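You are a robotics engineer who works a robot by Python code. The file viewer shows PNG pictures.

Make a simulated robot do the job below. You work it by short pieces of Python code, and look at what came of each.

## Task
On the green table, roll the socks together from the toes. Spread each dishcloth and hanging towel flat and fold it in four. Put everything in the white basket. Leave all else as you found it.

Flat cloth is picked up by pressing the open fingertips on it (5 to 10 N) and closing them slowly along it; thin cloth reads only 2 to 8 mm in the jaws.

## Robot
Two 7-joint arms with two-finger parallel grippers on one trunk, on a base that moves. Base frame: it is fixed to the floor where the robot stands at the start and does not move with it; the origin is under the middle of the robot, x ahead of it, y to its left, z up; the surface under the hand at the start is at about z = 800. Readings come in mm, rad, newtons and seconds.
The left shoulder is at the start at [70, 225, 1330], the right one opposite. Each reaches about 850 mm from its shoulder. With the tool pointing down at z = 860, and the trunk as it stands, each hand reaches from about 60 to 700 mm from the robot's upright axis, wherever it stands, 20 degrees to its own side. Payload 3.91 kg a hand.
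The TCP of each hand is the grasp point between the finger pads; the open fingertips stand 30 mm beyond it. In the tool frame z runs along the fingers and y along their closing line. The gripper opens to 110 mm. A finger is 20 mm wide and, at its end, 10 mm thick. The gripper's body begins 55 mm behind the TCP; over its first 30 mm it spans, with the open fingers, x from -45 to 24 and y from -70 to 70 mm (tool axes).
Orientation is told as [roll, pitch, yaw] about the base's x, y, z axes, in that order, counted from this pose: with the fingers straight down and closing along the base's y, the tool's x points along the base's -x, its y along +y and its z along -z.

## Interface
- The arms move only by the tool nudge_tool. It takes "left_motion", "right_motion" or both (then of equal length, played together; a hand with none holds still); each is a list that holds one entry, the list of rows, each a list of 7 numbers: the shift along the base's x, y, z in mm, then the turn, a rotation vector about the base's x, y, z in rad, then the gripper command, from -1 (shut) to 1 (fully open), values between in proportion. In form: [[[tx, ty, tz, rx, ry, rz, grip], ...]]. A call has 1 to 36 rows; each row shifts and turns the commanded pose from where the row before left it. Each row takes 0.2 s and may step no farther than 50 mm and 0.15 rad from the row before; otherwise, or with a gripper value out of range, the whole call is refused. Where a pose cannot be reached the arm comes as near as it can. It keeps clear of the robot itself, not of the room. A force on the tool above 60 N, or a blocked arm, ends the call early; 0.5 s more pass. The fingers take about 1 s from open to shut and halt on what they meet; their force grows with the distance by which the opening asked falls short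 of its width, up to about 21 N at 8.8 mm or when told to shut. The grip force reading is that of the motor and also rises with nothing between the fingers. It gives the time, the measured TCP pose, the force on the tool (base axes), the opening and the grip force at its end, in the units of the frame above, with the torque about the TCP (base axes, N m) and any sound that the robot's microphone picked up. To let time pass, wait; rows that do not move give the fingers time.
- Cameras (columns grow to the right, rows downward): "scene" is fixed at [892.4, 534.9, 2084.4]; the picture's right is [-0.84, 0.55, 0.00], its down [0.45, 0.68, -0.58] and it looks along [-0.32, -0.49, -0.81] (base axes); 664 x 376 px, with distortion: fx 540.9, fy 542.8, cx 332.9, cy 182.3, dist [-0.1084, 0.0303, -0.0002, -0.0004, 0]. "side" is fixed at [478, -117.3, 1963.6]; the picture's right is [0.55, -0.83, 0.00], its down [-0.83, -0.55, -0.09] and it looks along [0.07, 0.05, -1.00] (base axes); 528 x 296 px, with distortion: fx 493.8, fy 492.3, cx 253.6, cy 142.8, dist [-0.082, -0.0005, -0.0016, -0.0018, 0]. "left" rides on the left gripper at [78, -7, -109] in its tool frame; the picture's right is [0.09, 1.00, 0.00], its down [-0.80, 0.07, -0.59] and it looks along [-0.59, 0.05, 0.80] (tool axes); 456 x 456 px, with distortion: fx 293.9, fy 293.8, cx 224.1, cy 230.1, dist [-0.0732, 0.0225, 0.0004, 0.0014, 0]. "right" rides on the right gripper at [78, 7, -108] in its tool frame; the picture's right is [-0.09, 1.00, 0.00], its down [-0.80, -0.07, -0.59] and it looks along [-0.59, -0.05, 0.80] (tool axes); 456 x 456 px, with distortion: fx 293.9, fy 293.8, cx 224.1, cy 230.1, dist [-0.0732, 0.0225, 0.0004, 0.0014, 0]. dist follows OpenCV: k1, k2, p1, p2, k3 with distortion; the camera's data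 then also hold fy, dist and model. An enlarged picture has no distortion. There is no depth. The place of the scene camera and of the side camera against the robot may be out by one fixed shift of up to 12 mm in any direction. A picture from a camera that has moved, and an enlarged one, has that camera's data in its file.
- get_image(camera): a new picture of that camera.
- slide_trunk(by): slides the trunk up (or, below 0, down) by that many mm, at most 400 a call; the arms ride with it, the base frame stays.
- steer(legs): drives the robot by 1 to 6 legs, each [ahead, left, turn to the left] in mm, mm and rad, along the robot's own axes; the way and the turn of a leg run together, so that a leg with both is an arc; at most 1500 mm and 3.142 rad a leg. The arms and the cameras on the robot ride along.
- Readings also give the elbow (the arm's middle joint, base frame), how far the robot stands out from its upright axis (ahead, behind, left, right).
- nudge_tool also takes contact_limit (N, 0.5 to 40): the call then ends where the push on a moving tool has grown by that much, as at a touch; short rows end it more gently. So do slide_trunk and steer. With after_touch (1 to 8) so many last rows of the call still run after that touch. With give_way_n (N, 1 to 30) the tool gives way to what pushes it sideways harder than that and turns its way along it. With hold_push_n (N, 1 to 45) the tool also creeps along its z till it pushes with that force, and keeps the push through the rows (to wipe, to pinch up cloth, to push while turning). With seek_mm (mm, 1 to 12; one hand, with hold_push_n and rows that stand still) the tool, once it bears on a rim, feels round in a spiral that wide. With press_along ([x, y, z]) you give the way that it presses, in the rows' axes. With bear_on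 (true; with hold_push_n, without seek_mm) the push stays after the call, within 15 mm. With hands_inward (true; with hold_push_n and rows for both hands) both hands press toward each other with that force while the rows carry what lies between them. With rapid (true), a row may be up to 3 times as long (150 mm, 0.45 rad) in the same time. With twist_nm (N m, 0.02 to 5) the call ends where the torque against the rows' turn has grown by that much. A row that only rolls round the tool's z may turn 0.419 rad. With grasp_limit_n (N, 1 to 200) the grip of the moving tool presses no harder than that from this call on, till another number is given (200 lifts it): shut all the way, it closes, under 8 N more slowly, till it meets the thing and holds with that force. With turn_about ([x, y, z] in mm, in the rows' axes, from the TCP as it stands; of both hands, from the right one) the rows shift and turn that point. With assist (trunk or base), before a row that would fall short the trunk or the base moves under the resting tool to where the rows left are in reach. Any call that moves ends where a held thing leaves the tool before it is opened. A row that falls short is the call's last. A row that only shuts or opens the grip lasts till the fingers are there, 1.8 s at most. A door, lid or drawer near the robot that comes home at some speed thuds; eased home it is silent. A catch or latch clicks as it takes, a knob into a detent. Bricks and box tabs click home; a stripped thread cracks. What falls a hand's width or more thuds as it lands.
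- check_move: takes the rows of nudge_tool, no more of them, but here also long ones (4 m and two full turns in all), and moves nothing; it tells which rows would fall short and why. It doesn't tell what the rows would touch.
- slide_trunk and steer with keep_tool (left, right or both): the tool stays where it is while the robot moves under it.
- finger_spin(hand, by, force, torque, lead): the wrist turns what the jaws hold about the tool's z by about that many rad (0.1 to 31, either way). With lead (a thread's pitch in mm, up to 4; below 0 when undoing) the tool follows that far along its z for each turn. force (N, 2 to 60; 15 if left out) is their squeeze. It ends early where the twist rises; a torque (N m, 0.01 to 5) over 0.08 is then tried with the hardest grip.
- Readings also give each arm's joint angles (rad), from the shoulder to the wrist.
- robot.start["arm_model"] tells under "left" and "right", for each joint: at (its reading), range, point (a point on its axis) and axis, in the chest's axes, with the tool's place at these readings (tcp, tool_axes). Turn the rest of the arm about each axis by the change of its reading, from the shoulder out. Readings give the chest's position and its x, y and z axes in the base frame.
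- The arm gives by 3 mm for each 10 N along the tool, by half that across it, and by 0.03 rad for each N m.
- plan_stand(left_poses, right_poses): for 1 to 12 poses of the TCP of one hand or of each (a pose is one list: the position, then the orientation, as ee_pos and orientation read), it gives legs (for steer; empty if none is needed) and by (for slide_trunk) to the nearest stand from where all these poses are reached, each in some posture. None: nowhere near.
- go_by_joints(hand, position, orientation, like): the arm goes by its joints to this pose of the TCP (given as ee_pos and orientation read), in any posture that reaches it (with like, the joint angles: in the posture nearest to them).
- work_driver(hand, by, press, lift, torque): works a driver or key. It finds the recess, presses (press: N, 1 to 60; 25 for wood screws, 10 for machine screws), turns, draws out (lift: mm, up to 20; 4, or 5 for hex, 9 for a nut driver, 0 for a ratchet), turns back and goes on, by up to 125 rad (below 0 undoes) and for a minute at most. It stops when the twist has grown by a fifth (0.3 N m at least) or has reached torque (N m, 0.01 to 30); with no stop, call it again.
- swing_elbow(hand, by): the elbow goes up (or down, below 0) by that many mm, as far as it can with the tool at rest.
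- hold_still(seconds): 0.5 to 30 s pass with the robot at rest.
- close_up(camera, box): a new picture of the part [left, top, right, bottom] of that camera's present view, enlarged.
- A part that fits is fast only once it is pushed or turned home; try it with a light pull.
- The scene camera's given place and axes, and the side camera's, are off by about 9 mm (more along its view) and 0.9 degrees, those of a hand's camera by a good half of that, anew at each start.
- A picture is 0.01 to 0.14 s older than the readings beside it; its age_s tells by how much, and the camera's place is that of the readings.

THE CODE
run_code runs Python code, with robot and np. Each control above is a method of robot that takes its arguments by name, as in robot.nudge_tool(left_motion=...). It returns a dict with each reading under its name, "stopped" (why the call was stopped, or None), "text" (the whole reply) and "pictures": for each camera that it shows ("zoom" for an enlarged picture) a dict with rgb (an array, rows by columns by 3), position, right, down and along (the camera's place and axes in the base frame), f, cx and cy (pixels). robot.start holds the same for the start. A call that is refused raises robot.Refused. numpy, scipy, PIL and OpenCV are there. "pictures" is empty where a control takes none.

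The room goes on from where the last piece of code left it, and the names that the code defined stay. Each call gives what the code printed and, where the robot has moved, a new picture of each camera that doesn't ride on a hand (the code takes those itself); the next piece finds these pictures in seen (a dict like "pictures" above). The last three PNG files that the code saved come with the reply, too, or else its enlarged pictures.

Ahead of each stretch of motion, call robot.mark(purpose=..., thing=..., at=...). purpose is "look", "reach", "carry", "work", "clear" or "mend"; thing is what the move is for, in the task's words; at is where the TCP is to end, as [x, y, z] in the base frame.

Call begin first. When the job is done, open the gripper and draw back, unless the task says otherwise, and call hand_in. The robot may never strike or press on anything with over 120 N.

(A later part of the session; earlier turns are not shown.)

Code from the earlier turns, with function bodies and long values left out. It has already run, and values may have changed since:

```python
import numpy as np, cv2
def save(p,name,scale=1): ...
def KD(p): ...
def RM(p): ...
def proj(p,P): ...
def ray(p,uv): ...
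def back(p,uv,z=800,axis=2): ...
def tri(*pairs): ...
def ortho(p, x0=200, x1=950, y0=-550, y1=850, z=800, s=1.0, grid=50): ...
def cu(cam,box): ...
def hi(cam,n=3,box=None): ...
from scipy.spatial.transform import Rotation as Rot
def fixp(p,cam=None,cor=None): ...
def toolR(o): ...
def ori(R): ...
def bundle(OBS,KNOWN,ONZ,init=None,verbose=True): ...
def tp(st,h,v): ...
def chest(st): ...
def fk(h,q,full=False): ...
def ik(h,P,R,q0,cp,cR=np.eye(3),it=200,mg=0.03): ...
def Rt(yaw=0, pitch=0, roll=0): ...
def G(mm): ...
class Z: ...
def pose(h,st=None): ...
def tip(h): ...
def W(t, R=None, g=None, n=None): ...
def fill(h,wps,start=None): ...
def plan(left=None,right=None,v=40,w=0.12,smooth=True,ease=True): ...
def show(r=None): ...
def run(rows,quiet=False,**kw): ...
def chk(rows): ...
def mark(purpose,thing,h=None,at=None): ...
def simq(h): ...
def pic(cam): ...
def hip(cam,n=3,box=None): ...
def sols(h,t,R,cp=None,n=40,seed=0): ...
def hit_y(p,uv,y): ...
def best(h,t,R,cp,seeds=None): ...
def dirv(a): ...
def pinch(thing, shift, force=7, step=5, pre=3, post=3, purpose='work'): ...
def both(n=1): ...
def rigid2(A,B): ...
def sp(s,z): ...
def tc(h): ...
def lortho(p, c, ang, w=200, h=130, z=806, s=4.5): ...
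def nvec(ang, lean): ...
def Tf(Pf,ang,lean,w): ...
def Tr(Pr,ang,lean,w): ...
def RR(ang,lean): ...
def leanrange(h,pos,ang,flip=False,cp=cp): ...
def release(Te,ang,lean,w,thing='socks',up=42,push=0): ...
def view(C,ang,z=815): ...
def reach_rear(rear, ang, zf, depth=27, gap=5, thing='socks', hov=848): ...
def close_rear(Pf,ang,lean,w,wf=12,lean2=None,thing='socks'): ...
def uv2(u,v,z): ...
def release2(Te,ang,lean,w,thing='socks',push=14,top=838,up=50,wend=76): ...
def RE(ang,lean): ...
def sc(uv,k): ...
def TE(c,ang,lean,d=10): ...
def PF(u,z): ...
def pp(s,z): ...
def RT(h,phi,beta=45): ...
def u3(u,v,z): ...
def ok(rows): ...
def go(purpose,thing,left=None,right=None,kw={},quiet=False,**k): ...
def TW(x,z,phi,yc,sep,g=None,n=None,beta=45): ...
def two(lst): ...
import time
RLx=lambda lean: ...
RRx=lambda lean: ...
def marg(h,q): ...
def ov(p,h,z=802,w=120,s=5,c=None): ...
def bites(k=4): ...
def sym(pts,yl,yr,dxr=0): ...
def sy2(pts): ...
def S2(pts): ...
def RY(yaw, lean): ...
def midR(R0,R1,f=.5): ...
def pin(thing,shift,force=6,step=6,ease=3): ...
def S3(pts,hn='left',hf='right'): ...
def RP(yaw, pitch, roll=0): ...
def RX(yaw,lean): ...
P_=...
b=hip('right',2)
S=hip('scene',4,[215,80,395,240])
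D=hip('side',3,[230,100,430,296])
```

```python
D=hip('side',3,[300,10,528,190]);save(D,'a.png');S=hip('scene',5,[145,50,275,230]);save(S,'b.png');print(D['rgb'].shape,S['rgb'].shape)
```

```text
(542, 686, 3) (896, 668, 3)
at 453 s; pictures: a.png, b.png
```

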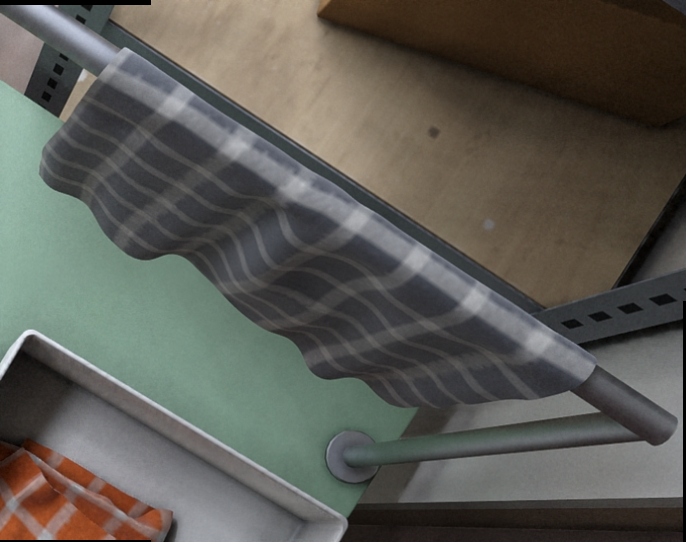

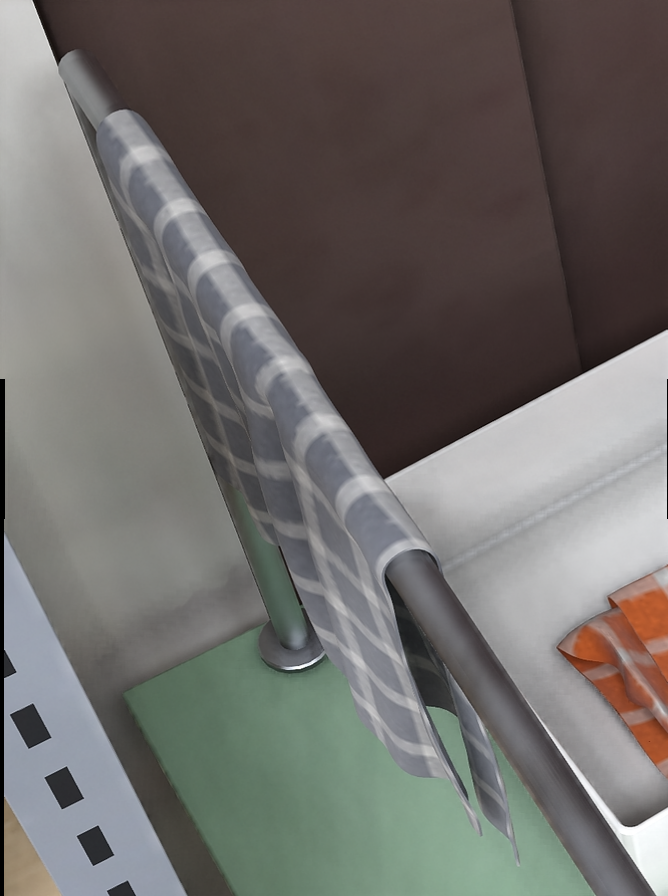

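```python
print('right corner',[back(D,np.array((447,405.)),z).round(0) for z in (1000,1015,1030)],'top right',back(D,np.array((588,378.)),1255).round(0),'top left',back(D,np.array((120,57.)),1255).round(0))
print('left front',tri((S,(518,865)),(D,(44,152))),'left back',back(S,np.array((481,836.)),-95,1))
def solve(h,t,R,cp,q0):
    q,e=ik(h,np.array(t)-30*R[:,2],R,q0,np.array(cp,float));p=fk(h,q,True)[2]+cp
    return f'{h} e={e:.0f} q={q.round(2)} elbow={p[3].round(0)} wrist={p[5].round(0)}'
for by in (101,50,0):
    cp=np.array([65,by,1268.])
    print(by)
    for be in (45,60): print('  ',be,solve('left',(742,-112,1025),RT('left',0,be),cp,[1.2,.3,-1.9,.9,.5,.2,-1.6]))
    for x,y in ((748,-365),(640,-340)): print('  ',solve('right',(x,y,1025),RT('right',0,15),cp,[1.28,.76,-1.98,1.08,.69,.4,-1.48]))
```

```text
right corner [array([ 755., -408., 1000.]), array([ 751., -404., 1015.]), array([ 747., -399., 1030.])] top right [ 732. -382. 1255.] top left [ 741. -100. 1255.]
left front (array([ 737.4,  -85.3, 1036.8]), [4.0, 4.0]) left back [ 743.33090932  -95.         1053.35583841]
101
   45 left e=0 q=[ 1.18  0.04 -1.86  1.02  0.49 -0.2  -1.75] elbow=[ 407.  321. 1150.] wrist=[ 586.   44. 1025.]
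   60 left e=0 q=[ 1.21  0.04 -1.89  0.86  0.47  0.18 -1.63] elbow=[ 410.  320. 1158.] wrist=[ 632.   79. 1025.]
   right e=0 q=[ 1.2   1.18 -1.98  1.16  0.79  0.19 -1.42] elbow=[ 251. -393. 1213.] wrist=[ 535. -422. 1025.]
   right e=0 q=[ 1.2   1.48 -2.07  1.61  0.86  0.15 -1.64] elbow=[ 169. -421. 1244.] wrist=[ 427. -397. 1025.]
50
   45 left e=0 q=[ 1.2   0.2  -1.88  1.17  0.52 -0.19 -1.76] elbow=[ 406.  317. 1157.] wrist=[ 586.   44. 1025.]
   60 left e=0 q=[ 1.24  0.19 -1.91  1.    0.5   0.2  -1.64] elbow=[ 410.  315. 1166.] wrist=[ 632.   79. 1025.]
   right e=0 q=[ 1.23  1.18 -2.    1.32  0.75  0.08 -1.52] elbow=[ 251. -445. 1218.] wrist=[ 535. -422. 1025.]
   right e=0 q=[ 1.2   1.45 -2.08  1.74  0.85  0.04 -1.74] elbow=[ 176. -470. 1241.] wrist=[ 427. -397. 1025.]
0
   45 left e=0 q=[ 1.22  0.34 -1.9   1.27  0.54 -0.15 -1.76] elbow=[ 400.  308. 1165.] wrist=[ 586.   44. 1025.]
   60 left e=0 q=[ 1.26  0.33 -1.93  1.1   0.52  0.23 -1.64] elbow=[ 404.  304. 1173.] wrist=[ 632.   79. 1025.]
   right e=0 q=[ 1.25  1.16 -2.01  1.43  0.74 -0.03 -1.6 ] elbow=[ 258. -492. 1218.] wrist=[ 535. -422. 1025.]
   right e=0 q=[ 1.2   1.4  -2.09  1.84  0.87 -0.07 -1.83] elbow=[ 190. -517. 1235.] wrist=[ 427. -397. 1025.]
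at 453 s; pictures: none, as the robot has not moved
```

```python
RL60=RT('left',0,60)
pre=np.array((748,-122,1196.))-75*RL60[:,2]
L=[W((520,190,1080),RT('left',45,55),50),W(pre,RL60,56)]
Rr=[W((480,-150,1010),Rt(160,0,-25),40),W((600,-170,1030),RT('right',25,40),46)]
rows=plan(L,Rr);chk(rows);simq('left');simq('right')
for k in (1,):
    plan(L[:1],Rr[:1]);simq('right')
L2=L+[W((748,-122,1196),RL60,56),W((748,-122,1196),RL60,0),W((748,178,1196),RT('left',0,45),0)]
chk(plan(left=L2))
```

```text
21 rows: every row is in reach
left q [ 1.59  0.41 -1.84  1.47  0.26 -0.02 -1.53] err 0.0 elbow [ 412.  430. 1269.] wrist [ 600.  133. 1196.]
right q [ 1.49  1.58 -1.99  1.95  0.05  0.33 -1.6 ] err 0.0 elbow [ 143. -421. 1261.] wrist [ 447. -311. 1101.]
right q [ 1.73  1.43 -1.71  2.11 -1.19  0.25 -0.49] err 0.0 elbow [ 190. -415. 1277.] wrist [ 448. -237. 1209.]
39 rows: every row is in reach
at 453 s; pictures: scene, side
```

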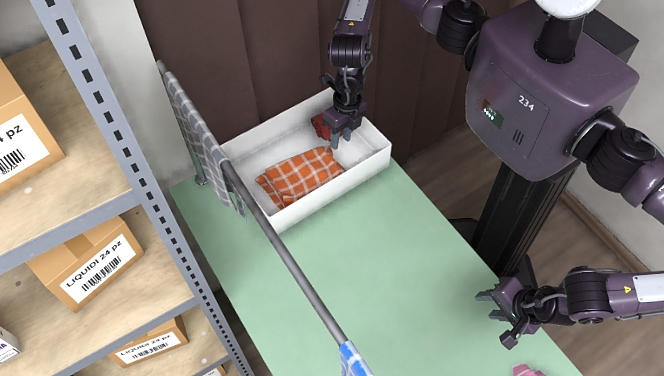

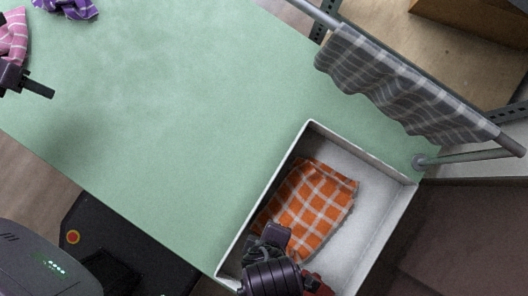

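```python
Rr=[W((490,-140,1000),Rt(160,0,-25),40),W((620,-150,1030),RT('right',15,42),46)]
r=go('reach','gray towel',left=L,right=Rr)
a,b=both(2);S=hip('scene',5,[180,120,300,230]);save(S,'b.png')
```

```text
22 rows: every row is in reach
t 459.0 stopped: None
  L tip [ 710.7  -55.2 1195.7] rpy [ 123.5   89.8 -116.7] F [-0.2, -0.1, 1.6] open 56.2 gf 0.2 q [ 1.6   0.43 -1.86  1.51  0.28 -0.03 -1.52] el [412.0, 435.0, 1272.0]
  R tip [ 620.1 -150.1 1030.2] rpy [-42.4  74.9 179.6] F [1.2, -2.3, 0.7] open 44.6 gf 0.1 q [ 1.38  1.48 -2.    1.9   0.3   0.34 -1.68] el [173.0, -419.0, 1253.0]
   left joints allow a turn about the tool's z of: [1.92, -5.76] | right joints allow a turn about the tool's z of: [4.712, -1.222]
at 459 s; pictures: scene, side, hands.png, b.png
```

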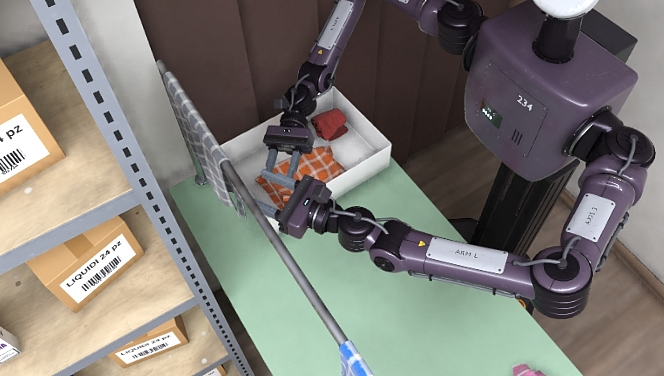

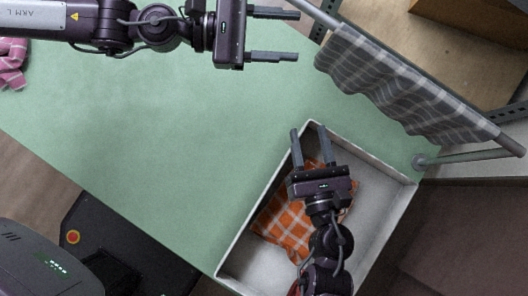

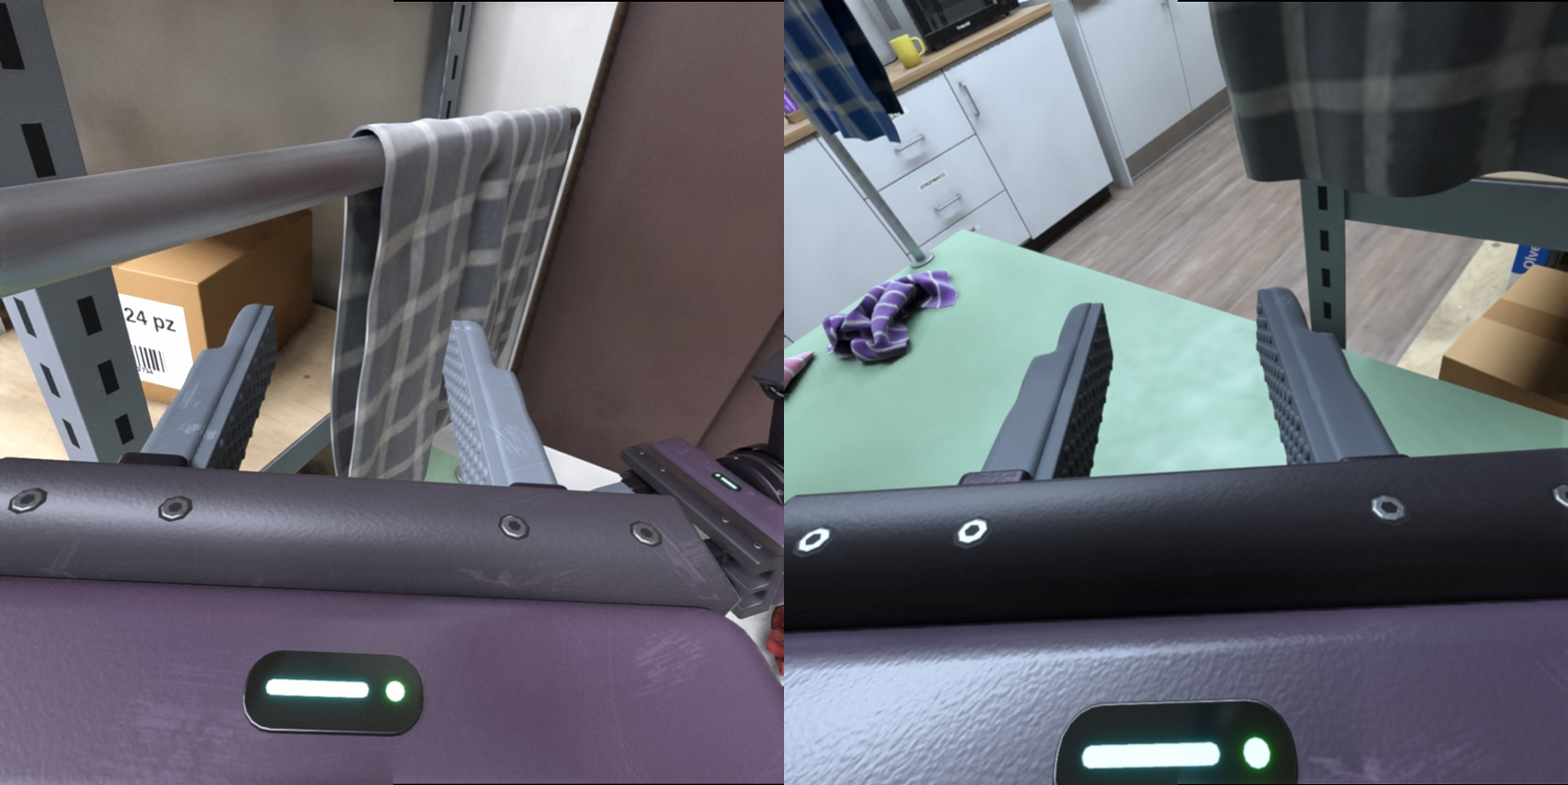

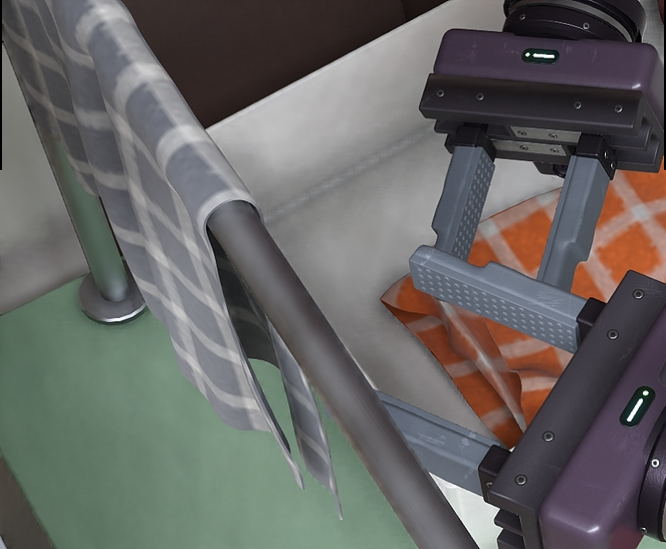

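```python
r=go('reach','gray towel',left=[W((748,-122,1196),RL60,52,n=4),W(None,None,0,n=3),W(None,n=3)],ease=False,smooth=False)
a=pic('left');save(a,'a.png',1.5)
if r['left_opening']>1.0 and r['left_opening']<8:
    r=go('work','gray towel',left=[W((752,178,1198),RT('left',0,46),0)],v=28)
a,b=both(2);S=hip('scene',3,[220,160,420,376]);save(S,'b.png')
```

```text
10 rows: every row is in reach
t 462.2 stopped: None
  L tip [ 747.5 -122.7 1196.2] rpy [-69.6  89.7  50.5] F [1.2, 0.1, 1.7] open 2.7 gf 21.0 q [ 1.56  0.17 -1.81  1.19  0.23  0.02 -1.5 ] el [429.0, 360.0, 1262.0]
  R tip [ 620.1 -150.3 1030.1] rpy [-42.4  74.9 179.6] F [2.6, -2.5, -1.5] open 44.6 gf 0.1 q [ 1.38  1.48 -2.    1.9   0.3   0.34 -1.68] el [173.0, -419.0, 1253.0]
   left joints allow a turn about the tool's z of: [2.094, -4.363]
12 rows: every row is in reach
t 465.9 stopped: None
  L tip [ 752.3  178.5 1198.8] rpy [-19.3  89.7 114.5] F [1.0, -0.4, 1.2] open 2.7 gf 21.4 q [ 1.66  0.93 -1.92  1.68  0.28  0.06 -1.55] el [324.0, 558.0, 1280.0]
  R tip [ 620.1 -150.1 1030.1] rpy [-42.3  74.9 179.7] F [3.9, -2.2, 0.0] open 44.6 gf 0.0 q [ 1.45  1.48 -2.07  1.89  0.31  0.34 -1.68] el [175.0, -419.0, 1255.0]
   left joints allow a turn about the tool's z of: [1.745, -5.76]
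at 467 s; pictures: scene, side, a.png, hands.png, b.png
```

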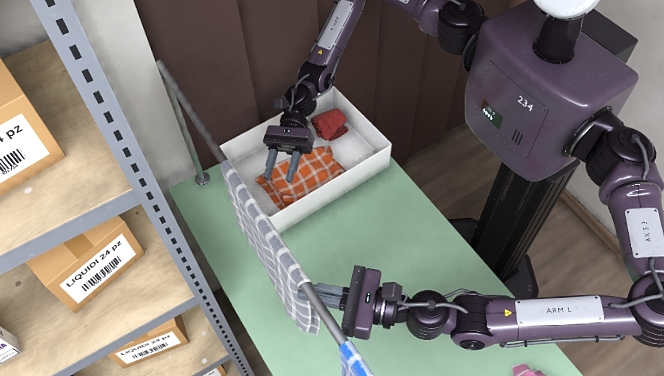

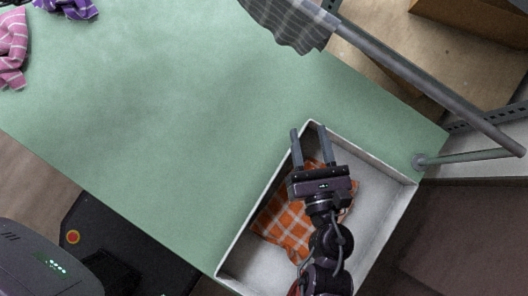

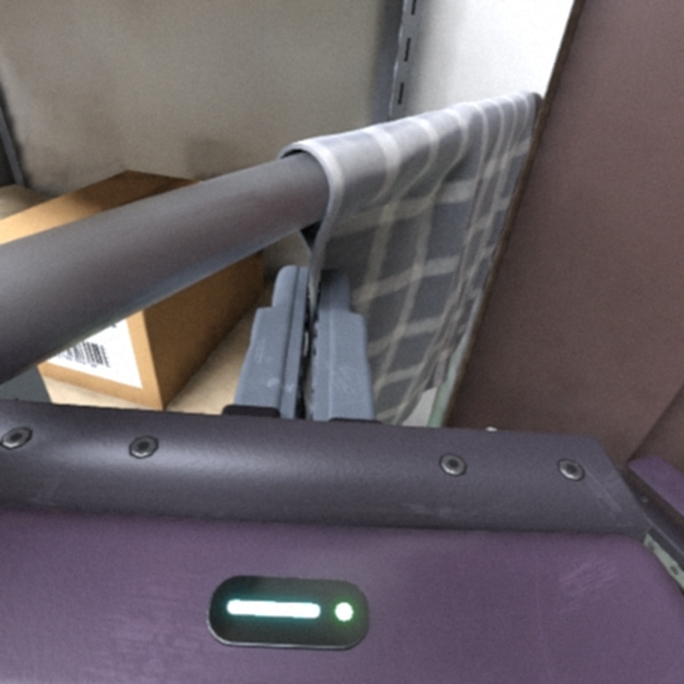

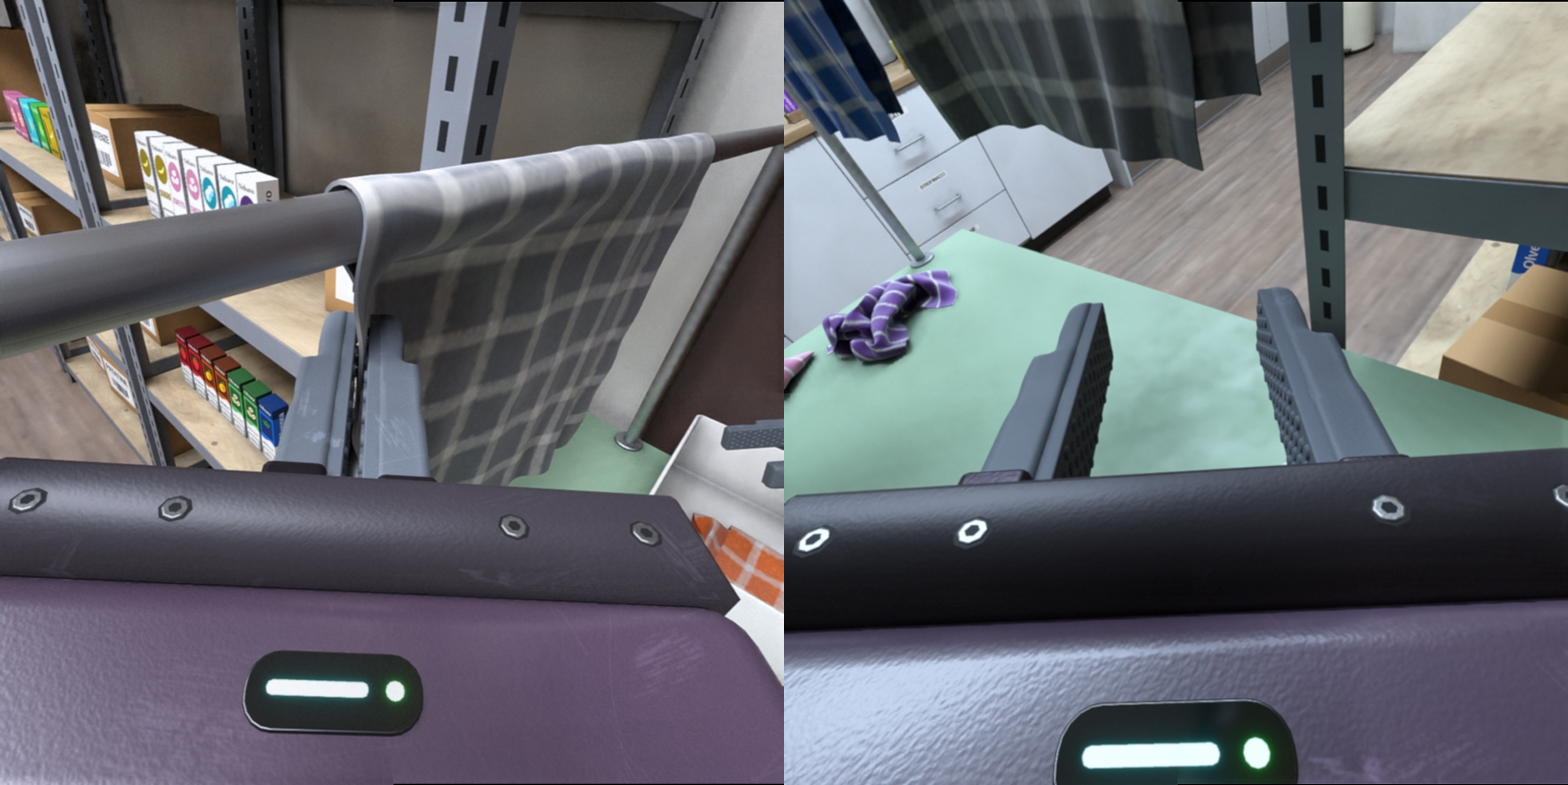

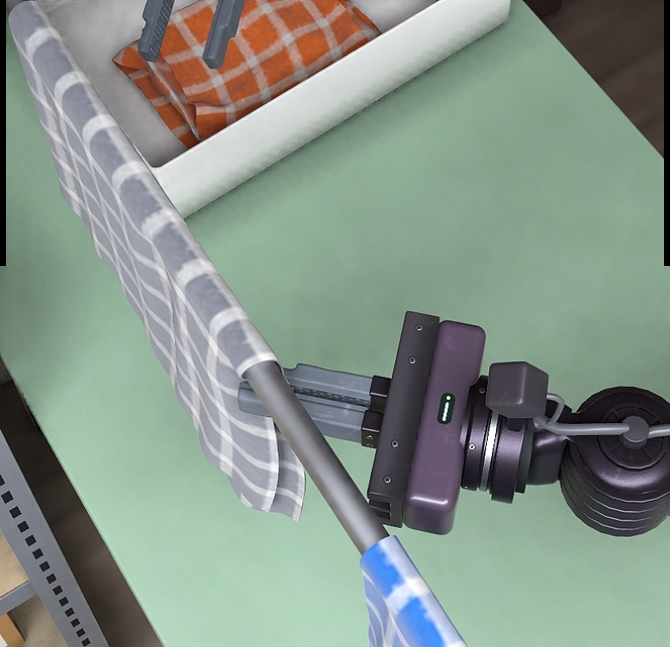

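```python
t=tip('left');R45=RT('left',0)
L=[W(t+[-3,3,0],None,50,n=3),W((698,232,1190),R45,52,n=3),W((690,236,1035),R45,52)]
Rr=[W((635,-146,1032),RT('right',10,43),46,n=3),W((655,-140,1035),RT('right',5,44),48,n=3),W((675,-135,1038),RT('right',0),50)]
r=go('reach','gray towel',left=L,right=Rr)
a,b=both(2);S=hip('scene',4,[220,160,380,360]);save(S,'b.png');D=hip('side',3,[200,0,376,99]);save(D,'a.png')
```

```text
13 rows: every row is in reach
t 470.3 stopped: None
  L tip [ 690.1  235.5 1035.5] rpy [136.   89.8 -88.9] F [1.7, 1.0, 2.2] open 53.2 gf 0.1 q [ 1.33  1.02 -2.05  1.67  0.65  0.17 -1.76] el [296.0, 574.0, 1218.0]
  R tip [ 675.9 -136.  1038.2] rpy [ -38.9   89.8 -174.2] F [3.1, -3.3, 1.1] open 50.5 gf 0.2 q [ 1.31  1.22 -2.03  1.61  0.65  0.41 -1.7 ] el [243.0, -398.0, 1230.0]
   left joints allow a turn about the tool's z of: [1.396, -5.061] | right joints allow a turn about the tool's z of: [4.887, -1.396]
at 470 s; pictures: scene, side, hands.png, b.png, a.png
```

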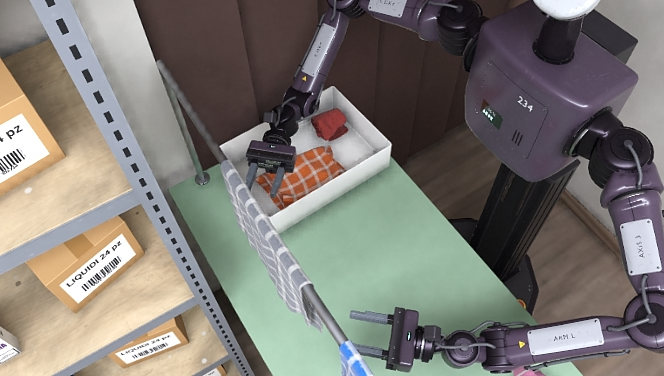

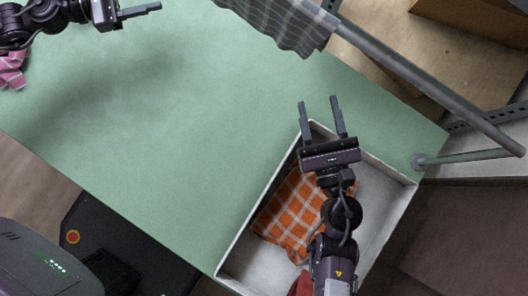

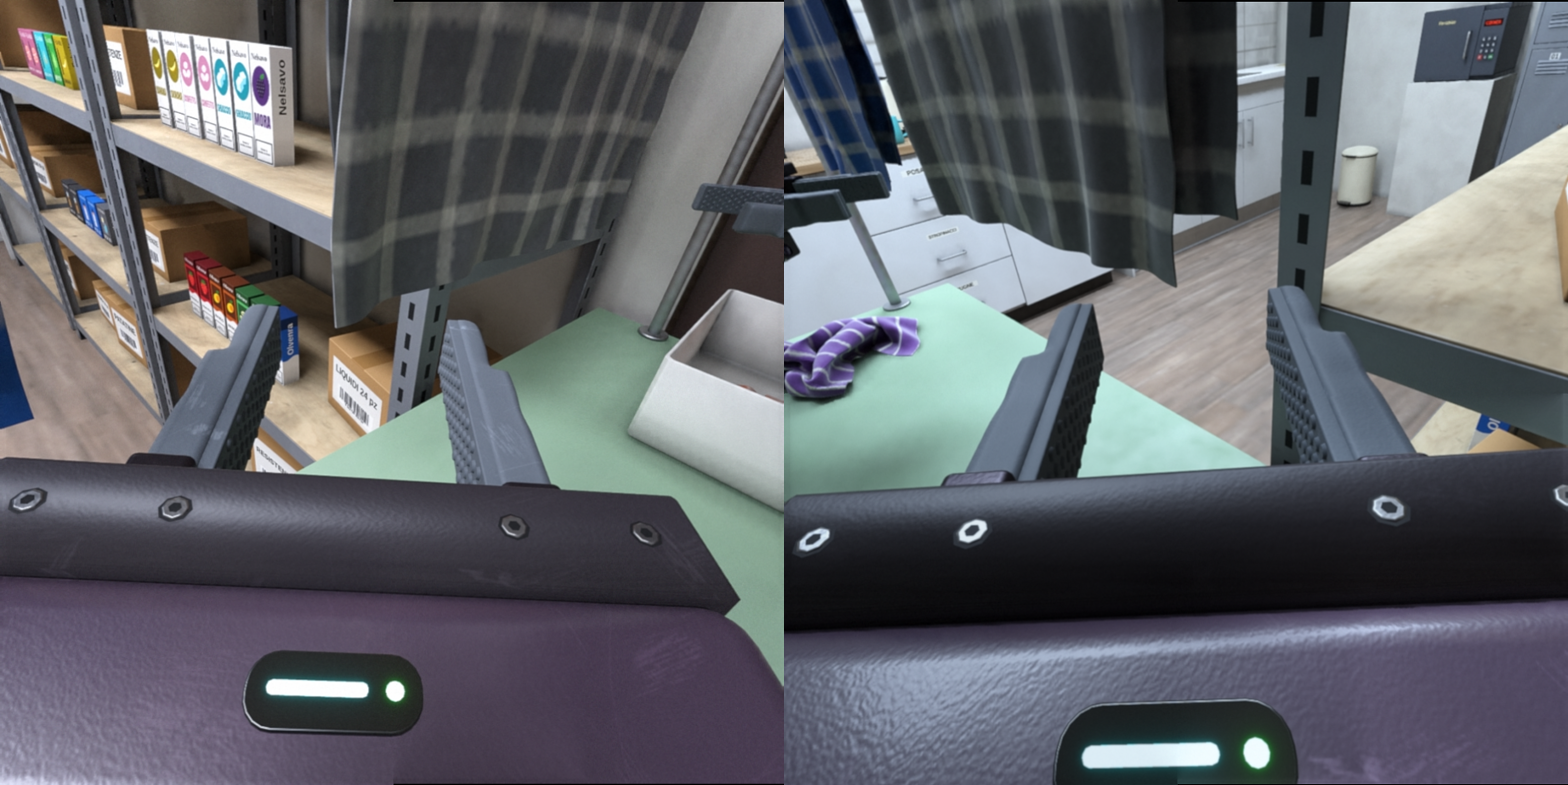

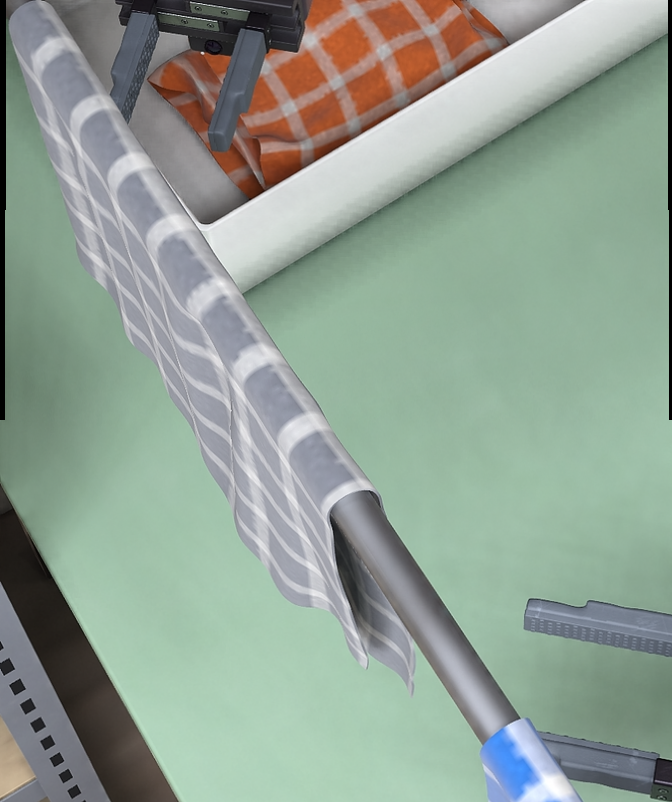

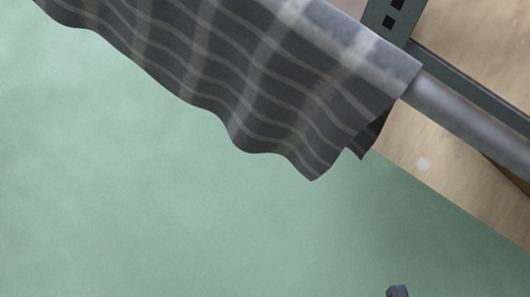

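```python
k=1/0.85
cl,e=tri((a,(336*k,327*k)),(S,(413,695)));print('L',cl,e,'back',back(S,np.array((366,667.)),cl[1]-5,1).round(1))
cr,e=tri((b,(392*k,286*k)),(D,(312,181)));print('R',cr,e,'back',tri((b,(454*k,219*k)),(D,(361,160))))
print(tri((a,(336*k,327*k)),(b,(150*k,216*k))))
```

```text
L [ 730.5  210.7 1015.8] [1.0, 1.0] back [ 751.2  205.7 1080.8]
R [ 732.   -71.8 1013.9] [0.1, 0.1] back (array([ 753.6,  -92.3, 1042.3]), [0.7, 0.7])
(array([ 728.8,  211.9, 1013.3]), [3.0, 3.0])
at 470 s; pictures: none, as the robot has not moved
```

```python
tl=np.array((741,191,1027.));tr=np.array((745,-54,1024.));R45r=RT('right',0)
L=[W(tl-35*R45[:,2],R45,52,n=2),W(tl,R45,50,n=3)]
Rr=[W(tr-40*R45r[:,2],R45r,48,n=2),W(tr,R45r,46,n=3)]
r=go('reach','gray towel',left=L,right=Rr)
a,b=both(2)
```

```text
6 rows: every row is in reach
t 472.0 stopped: None
  L tip [ 741.7  191.4 1026.9] rpy [  97.9   89.7 -127.1] F [-1.2, -0.5, 2.9] open 50.2 gf 0.0 q [ 1.3   0.8  -2.01  1.46  0.64  0.13 -1.68] el [342.0, 531.0, 1203.0]
  R tip [ 744.8  -53.2 1023.7] rpy [163.3  89.7  28.2] F [1.5, -4.5, 0.5] open 47.5 gf 0.0 q [ 1.27  0.91 -1.98  1.4   0.65  0.28 -1.65] el [319.0, -346.0, 1203.0]
   left joints allow a turn about the tool's z of: [1.571, -6.109] | right joints allow a turn about the tool's z of: [6.283, -1.571]
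at 472 s; pictures: scene, side, hands.png
```

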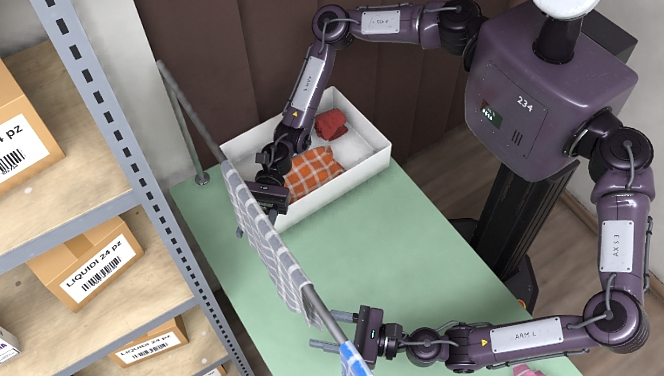

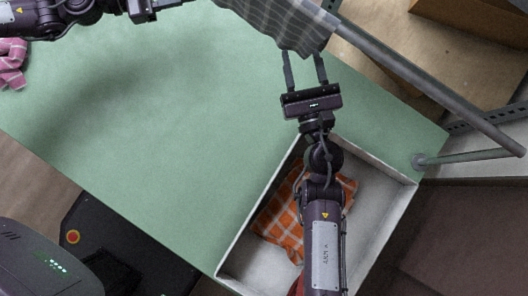

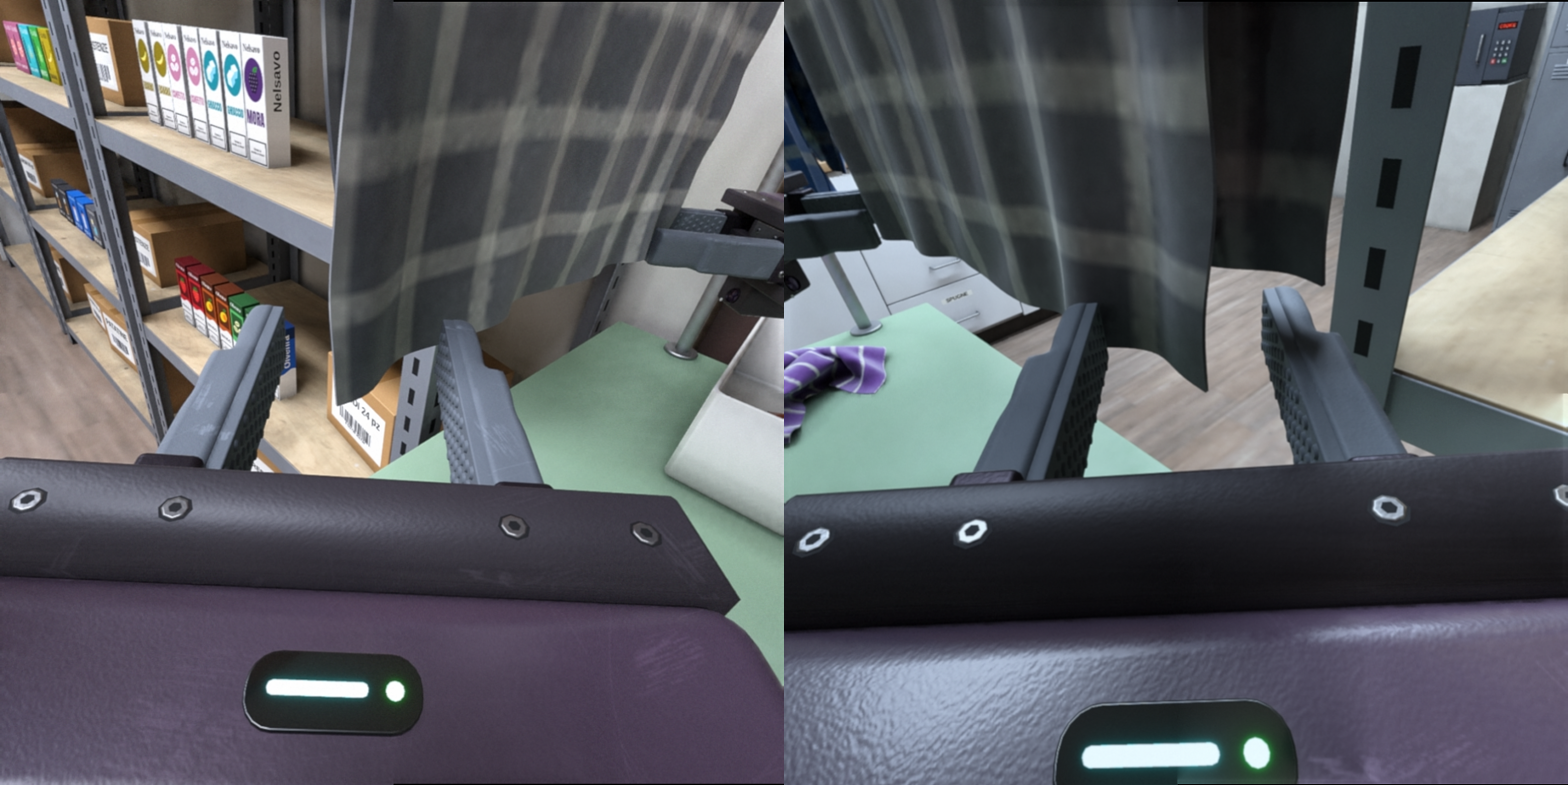

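```python
def RB(h,psi,pitch=0,beta=45):
    s=1 if h=='left' else -1
    return Rot.from_euler('y',-pitch,degrees=True).as_matrix()@RT(h,90,beta)@Rot.from_euler('z',-s*psi,degrees=True).as_matrix()
def TB(x,z,psi,pitch,yc,sep,g=None,n=None,beta=45):
    return W((x,yc+sep/2,z),RB('left',psi,pitch,beta),g,n),W((x,yc-sep/2,z),RB('right',psi,pitch,beta),g,n)
print(RB('left',90).round(2).T,RB('right',90).round(2).T)
off=[TW(630,1078,30,75,248),TW(515,1245,75,85,252),TW(410,1390,95,100,255)]
for yc in (130,150):
  lay=[TB(350,1290,25,-20,120,256),TB(365,1228,45,-15,yc,256),TB(450,1140,75,-5,yc,257),TB(590,990,125,10,yc,258),TB(700,862,165,22,yc,260,beta=40),TB(745,820,180,28,yc,260,beta=38)]
  chk(plan(**two(off+lay)))
  for k in (1,2,4,6): plan(**two(off+lay[:k]));simq('left');simq('right')
```

```text
[[ 0.    0.71 -0.71]
 [ 1.   -0.    0.  ]
 [ 0.   -0.71 -0.71]] [[ 0.   -0.71 -0.71]
 [-1.   -0.   -0.  ]
 [ 0.    0.71 -0.71]]
41 rows: every row is in reach
left q [ 2.33  1.34 -1.55  2.16 -1.29  1.25  0.41] err 0.0 elbow [ 196.  616. 1331.] wrist [ 403.  403. 1436.]
right q [ 2.21  1.29 -1.43  2.21 -1.13  1.19  0.61] err 0.0 elbow [ 212. -405. 1332.] wrist [ 403. -164. 1436.]
left q [ 2.21  1.43 -1.59  2.25 -1.27  1.08  0.6 ] err 0.0 elbow [ 180.  623. 1305.] wrist [ 405.  414. 1378.]
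right q [ 2.1   1.34 -1.5   2.31 -1.05  1.    0.86] err 0.0 elbow [ 207. -409. 1316.] wrist [ 405. -154. 1378.]
left q [ 1.62  1.08 -1.85  1.7  -0.71  0.52  1.32] err 0.0 elbow [ 290.  584. 1271.] wrist [ 563.  415. 1143.]
right q [ 1.55  0.99 -1.77  1.73 -0.69  0.42  1.41] err 0.0 elbow [ 312. -362. 1263.] wrist [ 563. -155. 1143.]
left q [ 1.18  0.56 -1.71  0.85 -0.44  0.48  1.86] err 0.0 elbow [ 375.  471. 1165.] wrist [664. 395. 973.]
right q [ 1.16  0.49 -1.67  0.87 -0.45  0.38  1.88] err 0.0 elbow [ 382. -245. 1159.] wrist [ 664. -135.  973.]
41 rows: every row is in reach
left q [ 2.33  1.34 -1.55  2.16 -1.29  1.25  0.41] err 0.0 elbow [ 196.  616. 1331.] wrist [ 403.  403. 1436.]
right q [ 2.21  1.29 -1.43  2.21 -1.13  1.19  0.61] err 0.0 elbow [ 212. -405. 1332.] wrist [ 403. -164. 1436.]
left q [ 2.22  1.46 -1.6   2.21 -1.38  1.1   0.48] err 0.0 elbow [ 175.  624. 1302.] wrist [ 405.  434. 1378.]
right q [ 2.09  1.29 -1.49  2.32 -0.98  0.95  0.93] err 0.0 elbow [ 220. -404. 1321.] wrist [ 405. -134. 1378.]
left q [ 1.62  1.11 -1.85  1.68 -0.73  0.56  1.28] err 0.0 elbow [ 282.  589. 1272.] wrist [ 563.  435. 1143.]
right q [ 1.55  0.95 -1.76  1.74 -0.68  0.39  1.44] err 0.0 elbow [ 321. -354. 1261.] wrist [ 563. -135. 1143.]
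left q [ 1.18  0.58 -1.71  0.82 -0.45  0.51  1.84] err 0.0 elbow [ 372.  476. 1166.] wrist [664. 415. 973.]
right q [ 1.16  0.46 -1.67  0.88 -0.45  0.35  1.9 ] err 0.0 elbow [ 385. -236. 1157.] wrist [ 664. -115.  973.]
at 472 s; pictures: scene, side
```

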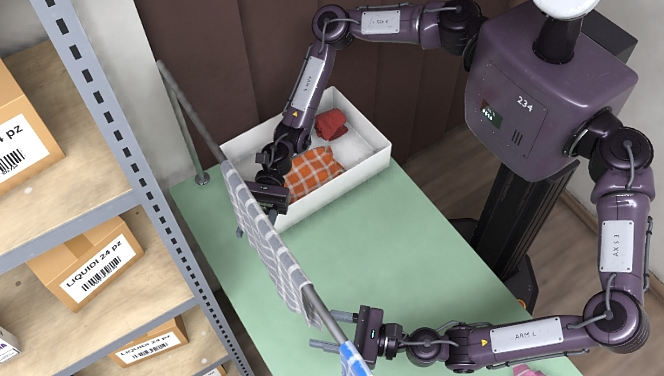

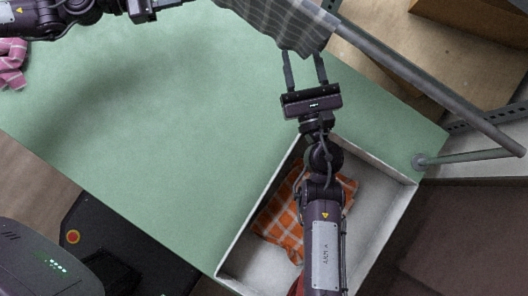

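```python
off=[TW(630,1078,30,75,248),TW(515,1245,75,90,252),TW(405,1385,98,110,255)]
yc=140
for x0,pt in ((280,-25),(280,-35),(265,-35)):
  lay=[TB(x0+10,1300,20,pt,125,256),TB(x0+5,1232,40,pt,yc,256),TB(x0+100,1140,70,-15,yc,257),TB(x0+260,985,120,5,yc,258),TB(x0+400,860,165,22,yc,260,beta=40),TB(x0+450,820,180,26,yc,260,beta=38)]
  print(x0,pt);chk(plan(**two(off+lay)))
  for k in (2,3): plan(**two(off+lay[:k]));simq('left');simq('right')
```

```text
280 -25
41 rows: every row is in reach
left q [ 2.34  1.61 -1.59  2.42 -1.34  1.29  0.66] err 0.0 elbow [ 138.  629. 1276.] wrist [ 351.  423. 1373.]
right q [ 1.02  1.15 -0.18  2.48 -1.36  1.05  1.03] err 0.1 elbow [ 249. -394. 1221.] wrist [ 351. -144. 1373.]
left q [ 2.12  1.49 -1.81  2.26 -1.2   0.9   0.84] err 0.0 elbow [ 171.  626. 1288.] wrist [ 420.  424. 1290.]
right q [ 0.94  1.11 -0.5   2.3  -1.44  0.64  1.04] err 3.6 elbow [ 257. -385. 1200.] wrist [ 420. -144. 1290.]
280 -35
42 rows: every row is in reach
left q [ 2.27  1.55 -1.63  2.36 -1.35  1.34  0.69] err 0.0 elbow [ 152.  628. 1286.] wrist [ 374.  423. 1359.]
right q [ 1.88  1.44 -1.3   2.45 -0.87  1.19  1.18] err 0.0 elbow [ 185. -416. 1293.] wrist [ 374. -144. 1359.]
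left q [ 2.1   1.49 -1.8   2.26 -1.2   0.9   0.84] err 0.0 elbow [ 171.  626. 1288.] wrist [ 420.  424. 1290.]
right q [ 1.76  1.33 -1.47  2.33 -1.02  0.76  1.12] err 0.0 elbow [ 220. -408. 1289.] wrist [ 420. -144. 1290.]
265 -35
42 rows: right hand would fall short: row 13 (row 13: joint 4 at its end (1 is at the shoulder); short by 14.0 mm and 0.052 rad; another posture of the arm reaches the last pose; with assist the robot looks for a place from which the rows are in reach)
left q [ 2.27  1.6  -1.6   2.41 -1.34  1.37  0.73] err 0.0 elbow [ 140.  629. 1277.] wrist [ 359.  423. 1359.]
right q [ 0.97  1.23 -0.23  2.48 -1.23  1.14  1.15] err 0.1 elbow [ 229. -402. 1226.] wrist [ 359. -144. 1359.]
left q [ 2.11  1.54 -1.77  2.31 -1.21  0.9   0.85] err 0.0 elbow [ 159.  628. 1281.] wrist [ 405.  424. 1290.]
right q [ 0.87  1.12 -0.41  2.35 -1.44  0.65  1.07] err 4.1 elbow [ 249. -388. 1194.] wrist [ 405. -144. 1290.]
at 472 s; pictures: scene, side
```

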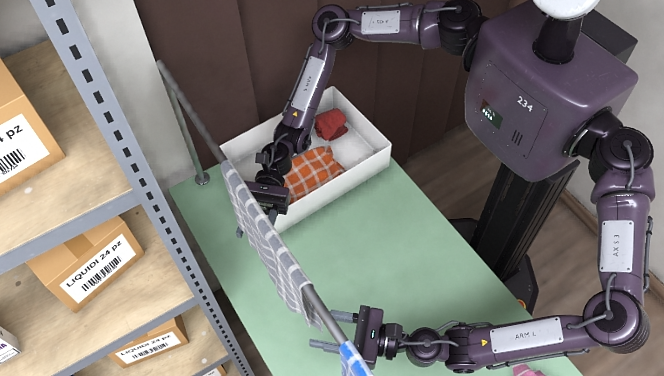

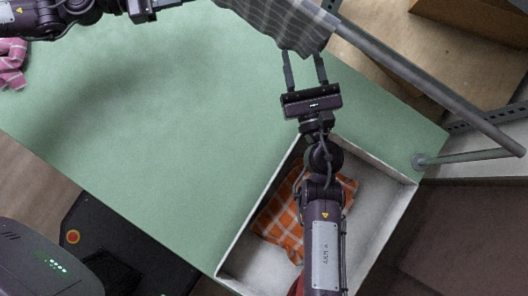

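```python
r=go('work','gray towel',left=[W(None,None,0,n=3),W(None,n=3)],right=[W(None,None,0,n=3),W(None,n=3)],ease=False,smooth=False)
assert all(1.0<r[h+'_opening']<3 for h in ('left','right'))
r=go('carry','gray towel',**two(off+[TB(325,1325,15,-28,125,256),TB(284,1252,35,-38,yc,257,n=3)]))
time.sleep(1.5)
a,b=both(1);S=hip('scene',2,[330,60,600,376]);save(S,'b.png');D=pic('side');save(D,'a.png',2)
```

```text
6 rows: every row is in reach
t 479.5 stopped: None
  L tip [ 741.8  191.4 1026.7] rpy [-126.4   89.8    8.8] F [1.5, -0.1, 3.4] open 1.9 gf 19.7 q [ 1.3   0.8  -2.01  1.45  0.64  0.13 -1.69] el [342.0, 531.0, 1203.0]
  R tip [ 744.8  -53.7 1023.4] rpy [146.4  89.7  11.8] F [2.6, -2.2, 1.3] open 1.9 gf 21.3 q [ 1.27  0.91 -1.98  1.39  0.65  0.3  -1.65] el [319.0, -346.0, 1203.0]
   left joints allow a turn about the tool's z of: [1.571, -6.109] | right joints allow a turn about the tool's z of: [6.283, -1.571]
26 rows: every row is in reach
t 485.2 stopped: None
  L tip [ 283.7  268.5 1251.7] rpy [  10.2  -55.5 -133.7] F [0.4, -2.2, 2.1] open 1.9 gf 19.2 q [ 2.44  1.52 -1.76  2.33 -1.35  1.41  0.68] el [155.0, 627.0, 1292.0]
  R tip [ 283.6   13.4 1252.3] rpy [-10.6 -55.4 134.7] F [2.9, -0.1, 1.3] open 1.9 gf 21.2 q [ 2.02  1.43 -1.4   2.42 -0.8   1.25  1.21] el [186.0, -416.0, 1299.0]
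   left joints allow a turn about the tool's z of: [3.665, -2.269] | right joints allow a turn about the tool's z of: [1.745, -4.189]
at 490 s; pictures: scene, side, hands.png, b.png, a.png
```

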